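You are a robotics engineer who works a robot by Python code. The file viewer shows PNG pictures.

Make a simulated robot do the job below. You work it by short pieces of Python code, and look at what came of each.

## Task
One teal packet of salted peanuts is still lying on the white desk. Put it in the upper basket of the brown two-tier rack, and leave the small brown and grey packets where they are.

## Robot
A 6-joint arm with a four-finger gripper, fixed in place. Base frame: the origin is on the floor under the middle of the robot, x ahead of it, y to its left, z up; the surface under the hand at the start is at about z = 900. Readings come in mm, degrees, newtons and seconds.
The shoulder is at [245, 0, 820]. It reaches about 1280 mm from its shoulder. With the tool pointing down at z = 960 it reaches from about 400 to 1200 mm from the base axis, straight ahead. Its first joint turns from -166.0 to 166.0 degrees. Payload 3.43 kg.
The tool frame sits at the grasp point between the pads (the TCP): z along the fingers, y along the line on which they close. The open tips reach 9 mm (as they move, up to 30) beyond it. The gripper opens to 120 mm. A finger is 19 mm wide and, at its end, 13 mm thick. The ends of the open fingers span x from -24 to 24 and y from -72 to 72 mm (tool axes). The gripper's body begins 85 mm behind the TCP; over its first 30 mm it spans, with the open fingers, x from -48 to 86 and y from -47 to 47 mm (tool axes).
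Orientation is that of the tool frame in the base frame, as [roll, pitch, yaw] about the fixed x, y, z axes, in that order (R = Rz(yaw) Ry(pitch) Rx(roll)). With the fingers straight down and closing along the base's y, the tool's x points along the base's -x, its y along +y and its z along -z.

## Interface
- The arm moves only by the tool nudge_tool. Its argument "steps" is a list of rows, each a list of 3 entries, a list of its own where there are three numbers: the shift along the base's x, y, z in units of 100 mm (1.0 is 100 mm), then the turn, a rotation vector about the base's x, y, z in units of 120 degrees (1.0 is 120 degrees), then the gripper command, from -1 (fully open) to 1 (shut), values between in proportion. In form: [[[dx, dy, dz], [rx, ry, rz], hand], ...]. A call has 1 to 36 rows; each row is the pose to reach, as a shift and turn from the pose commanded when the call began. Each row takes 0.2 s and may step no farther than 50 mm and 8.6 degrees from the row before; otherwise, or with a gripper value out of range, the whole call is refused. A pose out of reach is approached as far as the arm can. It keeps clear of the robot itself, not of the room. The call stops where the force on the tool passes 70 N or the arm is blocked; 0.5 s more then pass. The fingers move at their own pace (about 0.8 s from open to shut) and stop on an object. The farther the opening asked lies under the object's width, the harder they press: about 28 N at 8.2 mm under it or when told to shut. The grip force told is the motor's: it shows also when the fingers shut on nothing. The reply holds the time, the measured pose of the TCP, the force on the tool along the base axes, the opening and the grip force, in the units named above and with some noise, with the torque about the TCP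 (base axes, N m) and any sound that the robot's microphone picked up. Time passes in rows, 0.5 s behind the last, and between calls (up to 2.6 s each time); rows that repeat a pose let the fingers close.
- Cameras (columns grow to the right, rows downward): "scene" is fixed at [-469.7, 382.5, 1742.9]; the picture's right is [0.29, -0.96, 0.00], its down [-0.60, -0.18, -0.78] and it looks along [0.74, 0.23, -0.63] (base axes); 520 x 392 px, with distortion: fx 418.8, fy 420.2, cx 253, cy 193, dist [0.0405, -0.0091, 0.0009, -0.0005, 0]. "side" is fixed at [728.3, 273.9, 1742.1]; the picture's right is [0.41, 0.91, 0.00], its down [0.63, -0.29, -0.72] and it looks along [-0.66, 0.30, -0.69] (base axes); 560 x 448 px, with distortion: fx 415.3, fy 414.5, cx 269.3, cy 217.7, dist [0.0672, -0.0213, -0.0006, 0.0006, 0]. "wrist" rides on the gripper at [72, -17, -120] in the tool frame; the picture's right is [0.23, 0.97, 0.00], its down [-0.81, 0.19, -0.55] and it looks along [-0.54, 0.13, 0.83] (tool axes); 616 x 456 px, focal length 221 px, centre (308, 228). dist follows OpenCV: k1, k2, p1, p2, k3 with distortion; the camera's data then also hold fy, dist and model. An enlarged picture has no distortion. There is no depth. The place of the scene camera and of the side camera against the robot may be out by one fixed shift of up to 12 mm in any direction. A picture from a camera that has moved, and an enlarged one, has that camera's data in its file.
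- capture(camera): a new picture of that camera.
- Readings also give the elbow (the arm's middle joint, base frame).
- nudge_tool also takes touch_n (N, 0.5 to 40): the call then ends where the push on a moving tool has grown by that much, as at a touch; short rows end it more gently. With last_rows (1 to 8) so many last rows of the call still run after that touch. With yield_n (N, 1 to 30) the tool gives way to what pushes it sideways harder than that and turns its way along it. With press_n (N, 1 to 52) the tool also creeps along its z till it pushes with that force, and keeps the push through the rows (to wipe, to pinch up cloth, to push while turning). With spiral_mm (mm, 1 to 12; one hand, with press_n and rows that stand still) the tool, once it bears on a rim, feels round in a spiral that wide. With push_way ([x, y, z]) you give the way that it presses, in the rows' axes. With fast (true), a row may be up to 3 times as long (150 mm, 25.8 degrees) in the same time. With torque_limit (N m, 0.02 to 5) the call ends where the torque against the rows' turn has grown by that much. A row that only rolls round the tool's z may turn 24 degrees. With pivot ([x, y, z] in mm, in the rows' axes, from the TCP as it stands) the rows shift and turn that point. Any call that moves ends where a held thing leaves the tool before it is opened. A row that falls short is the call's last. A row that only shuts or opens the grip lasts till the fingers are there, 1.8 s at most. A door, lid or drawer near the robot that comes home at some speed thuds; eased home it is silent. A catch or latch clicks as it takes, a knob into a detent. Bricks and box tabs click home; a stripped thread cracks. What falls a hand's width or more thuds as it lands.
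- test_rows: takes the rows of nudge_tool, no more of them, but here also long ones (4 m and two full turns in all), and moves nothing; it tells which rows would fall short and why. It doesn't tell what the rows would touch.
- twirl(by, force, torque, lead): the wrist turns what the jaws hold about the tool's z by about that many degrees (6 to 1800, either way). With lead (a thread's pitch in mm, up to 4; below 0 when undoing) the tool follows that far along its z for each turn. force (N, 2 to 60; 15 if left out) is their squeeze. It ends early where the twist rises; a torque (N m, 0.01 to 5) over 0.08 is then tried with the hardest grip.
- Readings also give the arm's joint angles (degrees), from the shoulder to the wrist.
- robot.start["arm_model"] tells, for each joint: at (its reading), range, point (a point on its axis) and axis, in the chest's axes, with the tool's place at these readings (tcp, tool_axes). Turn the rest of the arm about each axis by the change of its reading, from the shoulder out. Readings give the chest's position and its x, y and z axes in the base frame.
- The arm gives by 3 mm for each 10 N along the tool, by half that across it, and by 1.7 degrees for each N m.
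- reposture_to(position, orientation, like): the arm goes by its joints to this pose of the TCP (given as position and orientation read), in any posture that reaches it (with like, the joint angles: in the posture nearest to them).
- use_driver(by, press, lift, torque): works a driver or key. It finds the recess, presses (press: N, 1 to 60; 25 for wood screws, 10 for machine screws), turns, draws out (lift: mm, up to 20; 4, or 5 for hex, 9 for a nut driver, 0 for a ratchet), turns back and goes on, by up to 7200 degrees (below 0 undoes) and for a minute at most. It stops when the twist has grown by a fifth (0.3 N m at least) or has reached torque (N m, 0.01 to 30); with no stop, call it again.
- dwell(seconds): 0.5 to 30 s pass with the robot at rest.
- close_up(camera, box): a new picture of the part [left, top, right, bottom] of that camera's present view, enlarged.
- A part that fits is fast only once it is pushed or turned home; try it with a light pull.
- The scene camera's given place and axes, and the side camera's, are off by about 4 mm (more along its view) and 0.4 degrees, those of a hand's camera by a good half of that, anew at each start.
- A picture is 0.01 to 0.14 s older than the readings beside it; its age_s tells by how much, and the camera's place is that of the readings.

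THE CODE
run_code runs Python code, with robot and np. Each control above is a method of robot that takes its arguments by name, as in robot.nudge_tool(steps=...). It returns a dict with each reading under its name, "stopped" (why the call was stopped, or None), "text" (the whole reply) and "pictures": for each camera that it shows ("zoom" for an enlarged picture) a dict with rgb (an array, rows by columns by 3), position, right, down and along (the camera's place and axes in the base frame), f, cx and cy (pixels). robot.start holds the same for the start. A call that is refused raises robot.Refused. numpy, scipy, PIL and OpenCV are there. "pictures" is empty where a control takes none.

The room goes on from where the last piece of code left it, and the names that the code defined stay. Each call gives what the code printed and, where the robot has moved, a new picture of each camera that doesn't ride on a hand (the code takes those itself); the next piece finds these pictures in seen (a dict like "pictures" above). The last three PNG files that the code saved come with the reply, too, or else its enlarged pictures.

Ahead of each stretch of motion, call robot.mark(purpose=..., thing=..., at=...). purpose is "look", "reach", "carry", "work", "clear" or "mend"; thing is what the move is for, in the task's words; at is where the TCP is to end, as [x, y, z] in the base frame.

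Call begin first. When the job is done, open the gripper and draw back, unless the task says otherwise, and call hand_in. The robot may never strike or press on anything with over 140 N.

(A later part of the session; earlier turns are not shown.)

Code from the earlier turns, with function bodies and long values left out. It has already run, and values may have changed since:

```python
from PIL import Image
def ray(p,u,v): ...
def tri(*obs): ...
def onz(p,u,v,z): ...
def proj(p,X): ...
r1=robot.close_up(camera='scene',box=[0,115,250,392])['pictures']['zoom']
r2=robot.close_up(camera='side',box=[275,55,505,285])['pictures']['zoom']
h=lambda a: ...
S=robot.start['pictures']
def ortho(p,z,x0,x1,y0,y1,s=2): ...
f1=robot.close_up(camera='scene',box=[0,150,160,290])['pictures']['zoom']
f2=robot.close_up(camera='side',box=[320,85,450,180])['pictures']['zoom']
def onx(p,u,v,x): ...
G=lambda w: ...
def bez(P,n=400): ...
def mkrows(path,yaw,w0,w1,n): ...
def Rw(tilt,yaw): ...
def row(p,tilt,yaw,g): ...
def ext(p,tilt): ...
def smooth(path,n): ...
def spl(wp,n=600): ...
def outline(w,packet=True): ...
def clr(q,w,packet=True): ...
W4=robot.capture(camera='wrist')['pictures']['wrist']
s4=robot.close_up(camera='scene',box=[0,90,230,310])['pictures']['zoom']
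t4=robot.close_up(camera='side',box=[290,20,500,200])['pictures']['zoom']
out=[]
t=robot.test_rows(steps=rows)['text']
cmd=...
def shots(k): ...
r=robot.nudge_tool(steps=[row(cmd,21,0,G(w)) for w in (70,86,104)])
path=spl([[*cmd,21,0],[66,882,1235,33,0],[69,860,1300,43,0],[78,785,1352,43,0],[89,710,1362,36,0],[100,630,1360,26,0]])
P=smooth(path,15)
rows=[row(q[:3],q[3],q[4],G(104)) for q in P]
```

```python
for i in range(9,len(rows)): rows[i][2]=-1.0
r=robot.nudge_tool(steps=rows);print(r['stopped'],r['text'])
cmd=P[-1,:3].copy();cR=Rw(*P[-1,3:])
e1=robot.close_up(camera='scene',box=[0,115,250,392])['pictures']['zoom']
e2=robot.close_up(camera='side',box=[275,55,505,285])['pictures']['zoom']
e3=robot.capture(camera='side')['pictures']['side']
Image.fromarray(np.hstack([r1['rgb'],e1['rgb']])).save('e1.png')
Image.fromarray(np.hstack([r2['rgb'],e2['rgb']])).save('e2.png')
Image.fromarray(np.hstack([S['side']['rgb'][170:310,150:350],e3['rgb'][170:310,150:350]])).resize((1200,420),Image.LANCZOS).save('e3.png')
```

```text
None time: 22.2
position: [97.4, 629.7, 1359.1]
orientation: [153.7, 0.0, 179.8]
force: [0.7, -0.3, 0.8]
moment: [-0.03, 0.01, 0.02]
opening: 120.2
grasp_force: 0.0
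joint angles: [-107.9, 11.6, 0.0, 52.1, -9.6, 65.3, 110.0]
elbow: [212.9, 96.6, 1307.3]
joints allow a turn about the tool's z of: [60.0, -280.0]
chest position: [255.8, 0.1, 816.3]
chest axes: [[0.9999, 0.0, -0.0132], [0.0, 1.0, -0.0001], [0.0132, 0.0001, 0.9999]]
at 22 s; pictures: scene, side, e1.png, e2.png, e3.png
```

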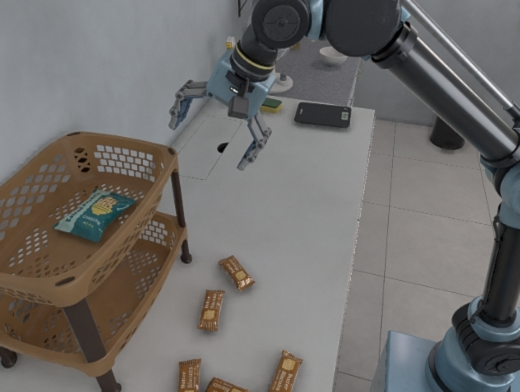

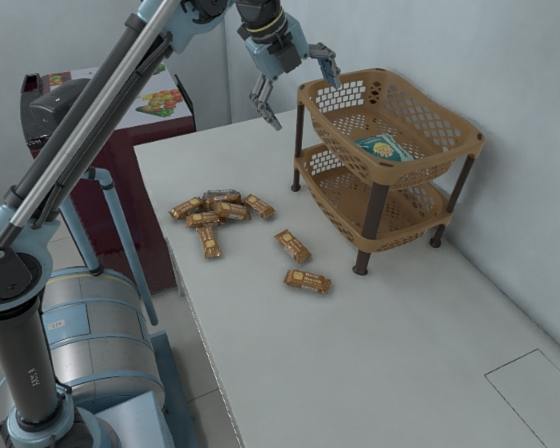

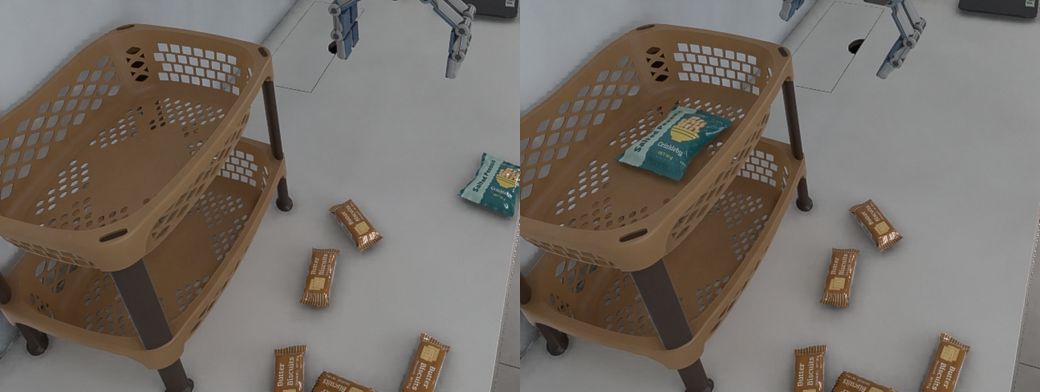

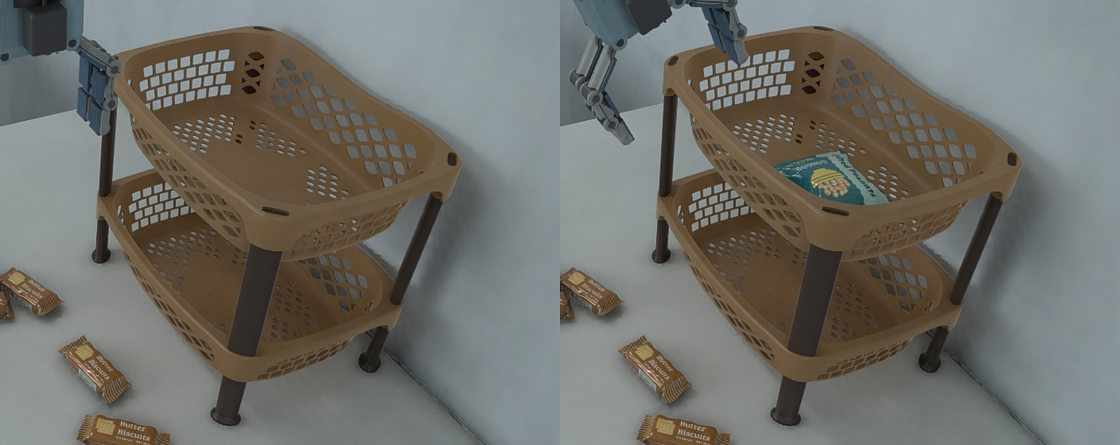

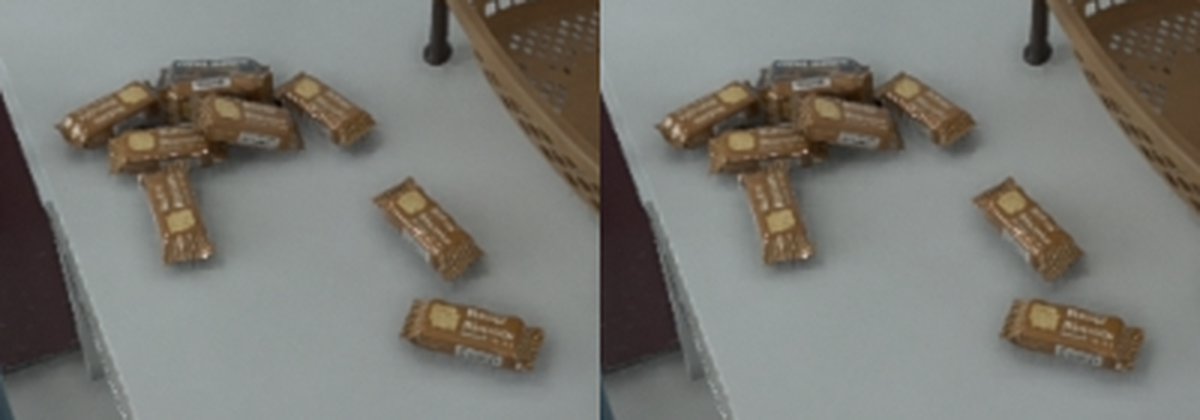

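Request:
hand_in()

```text
Handed in.
```

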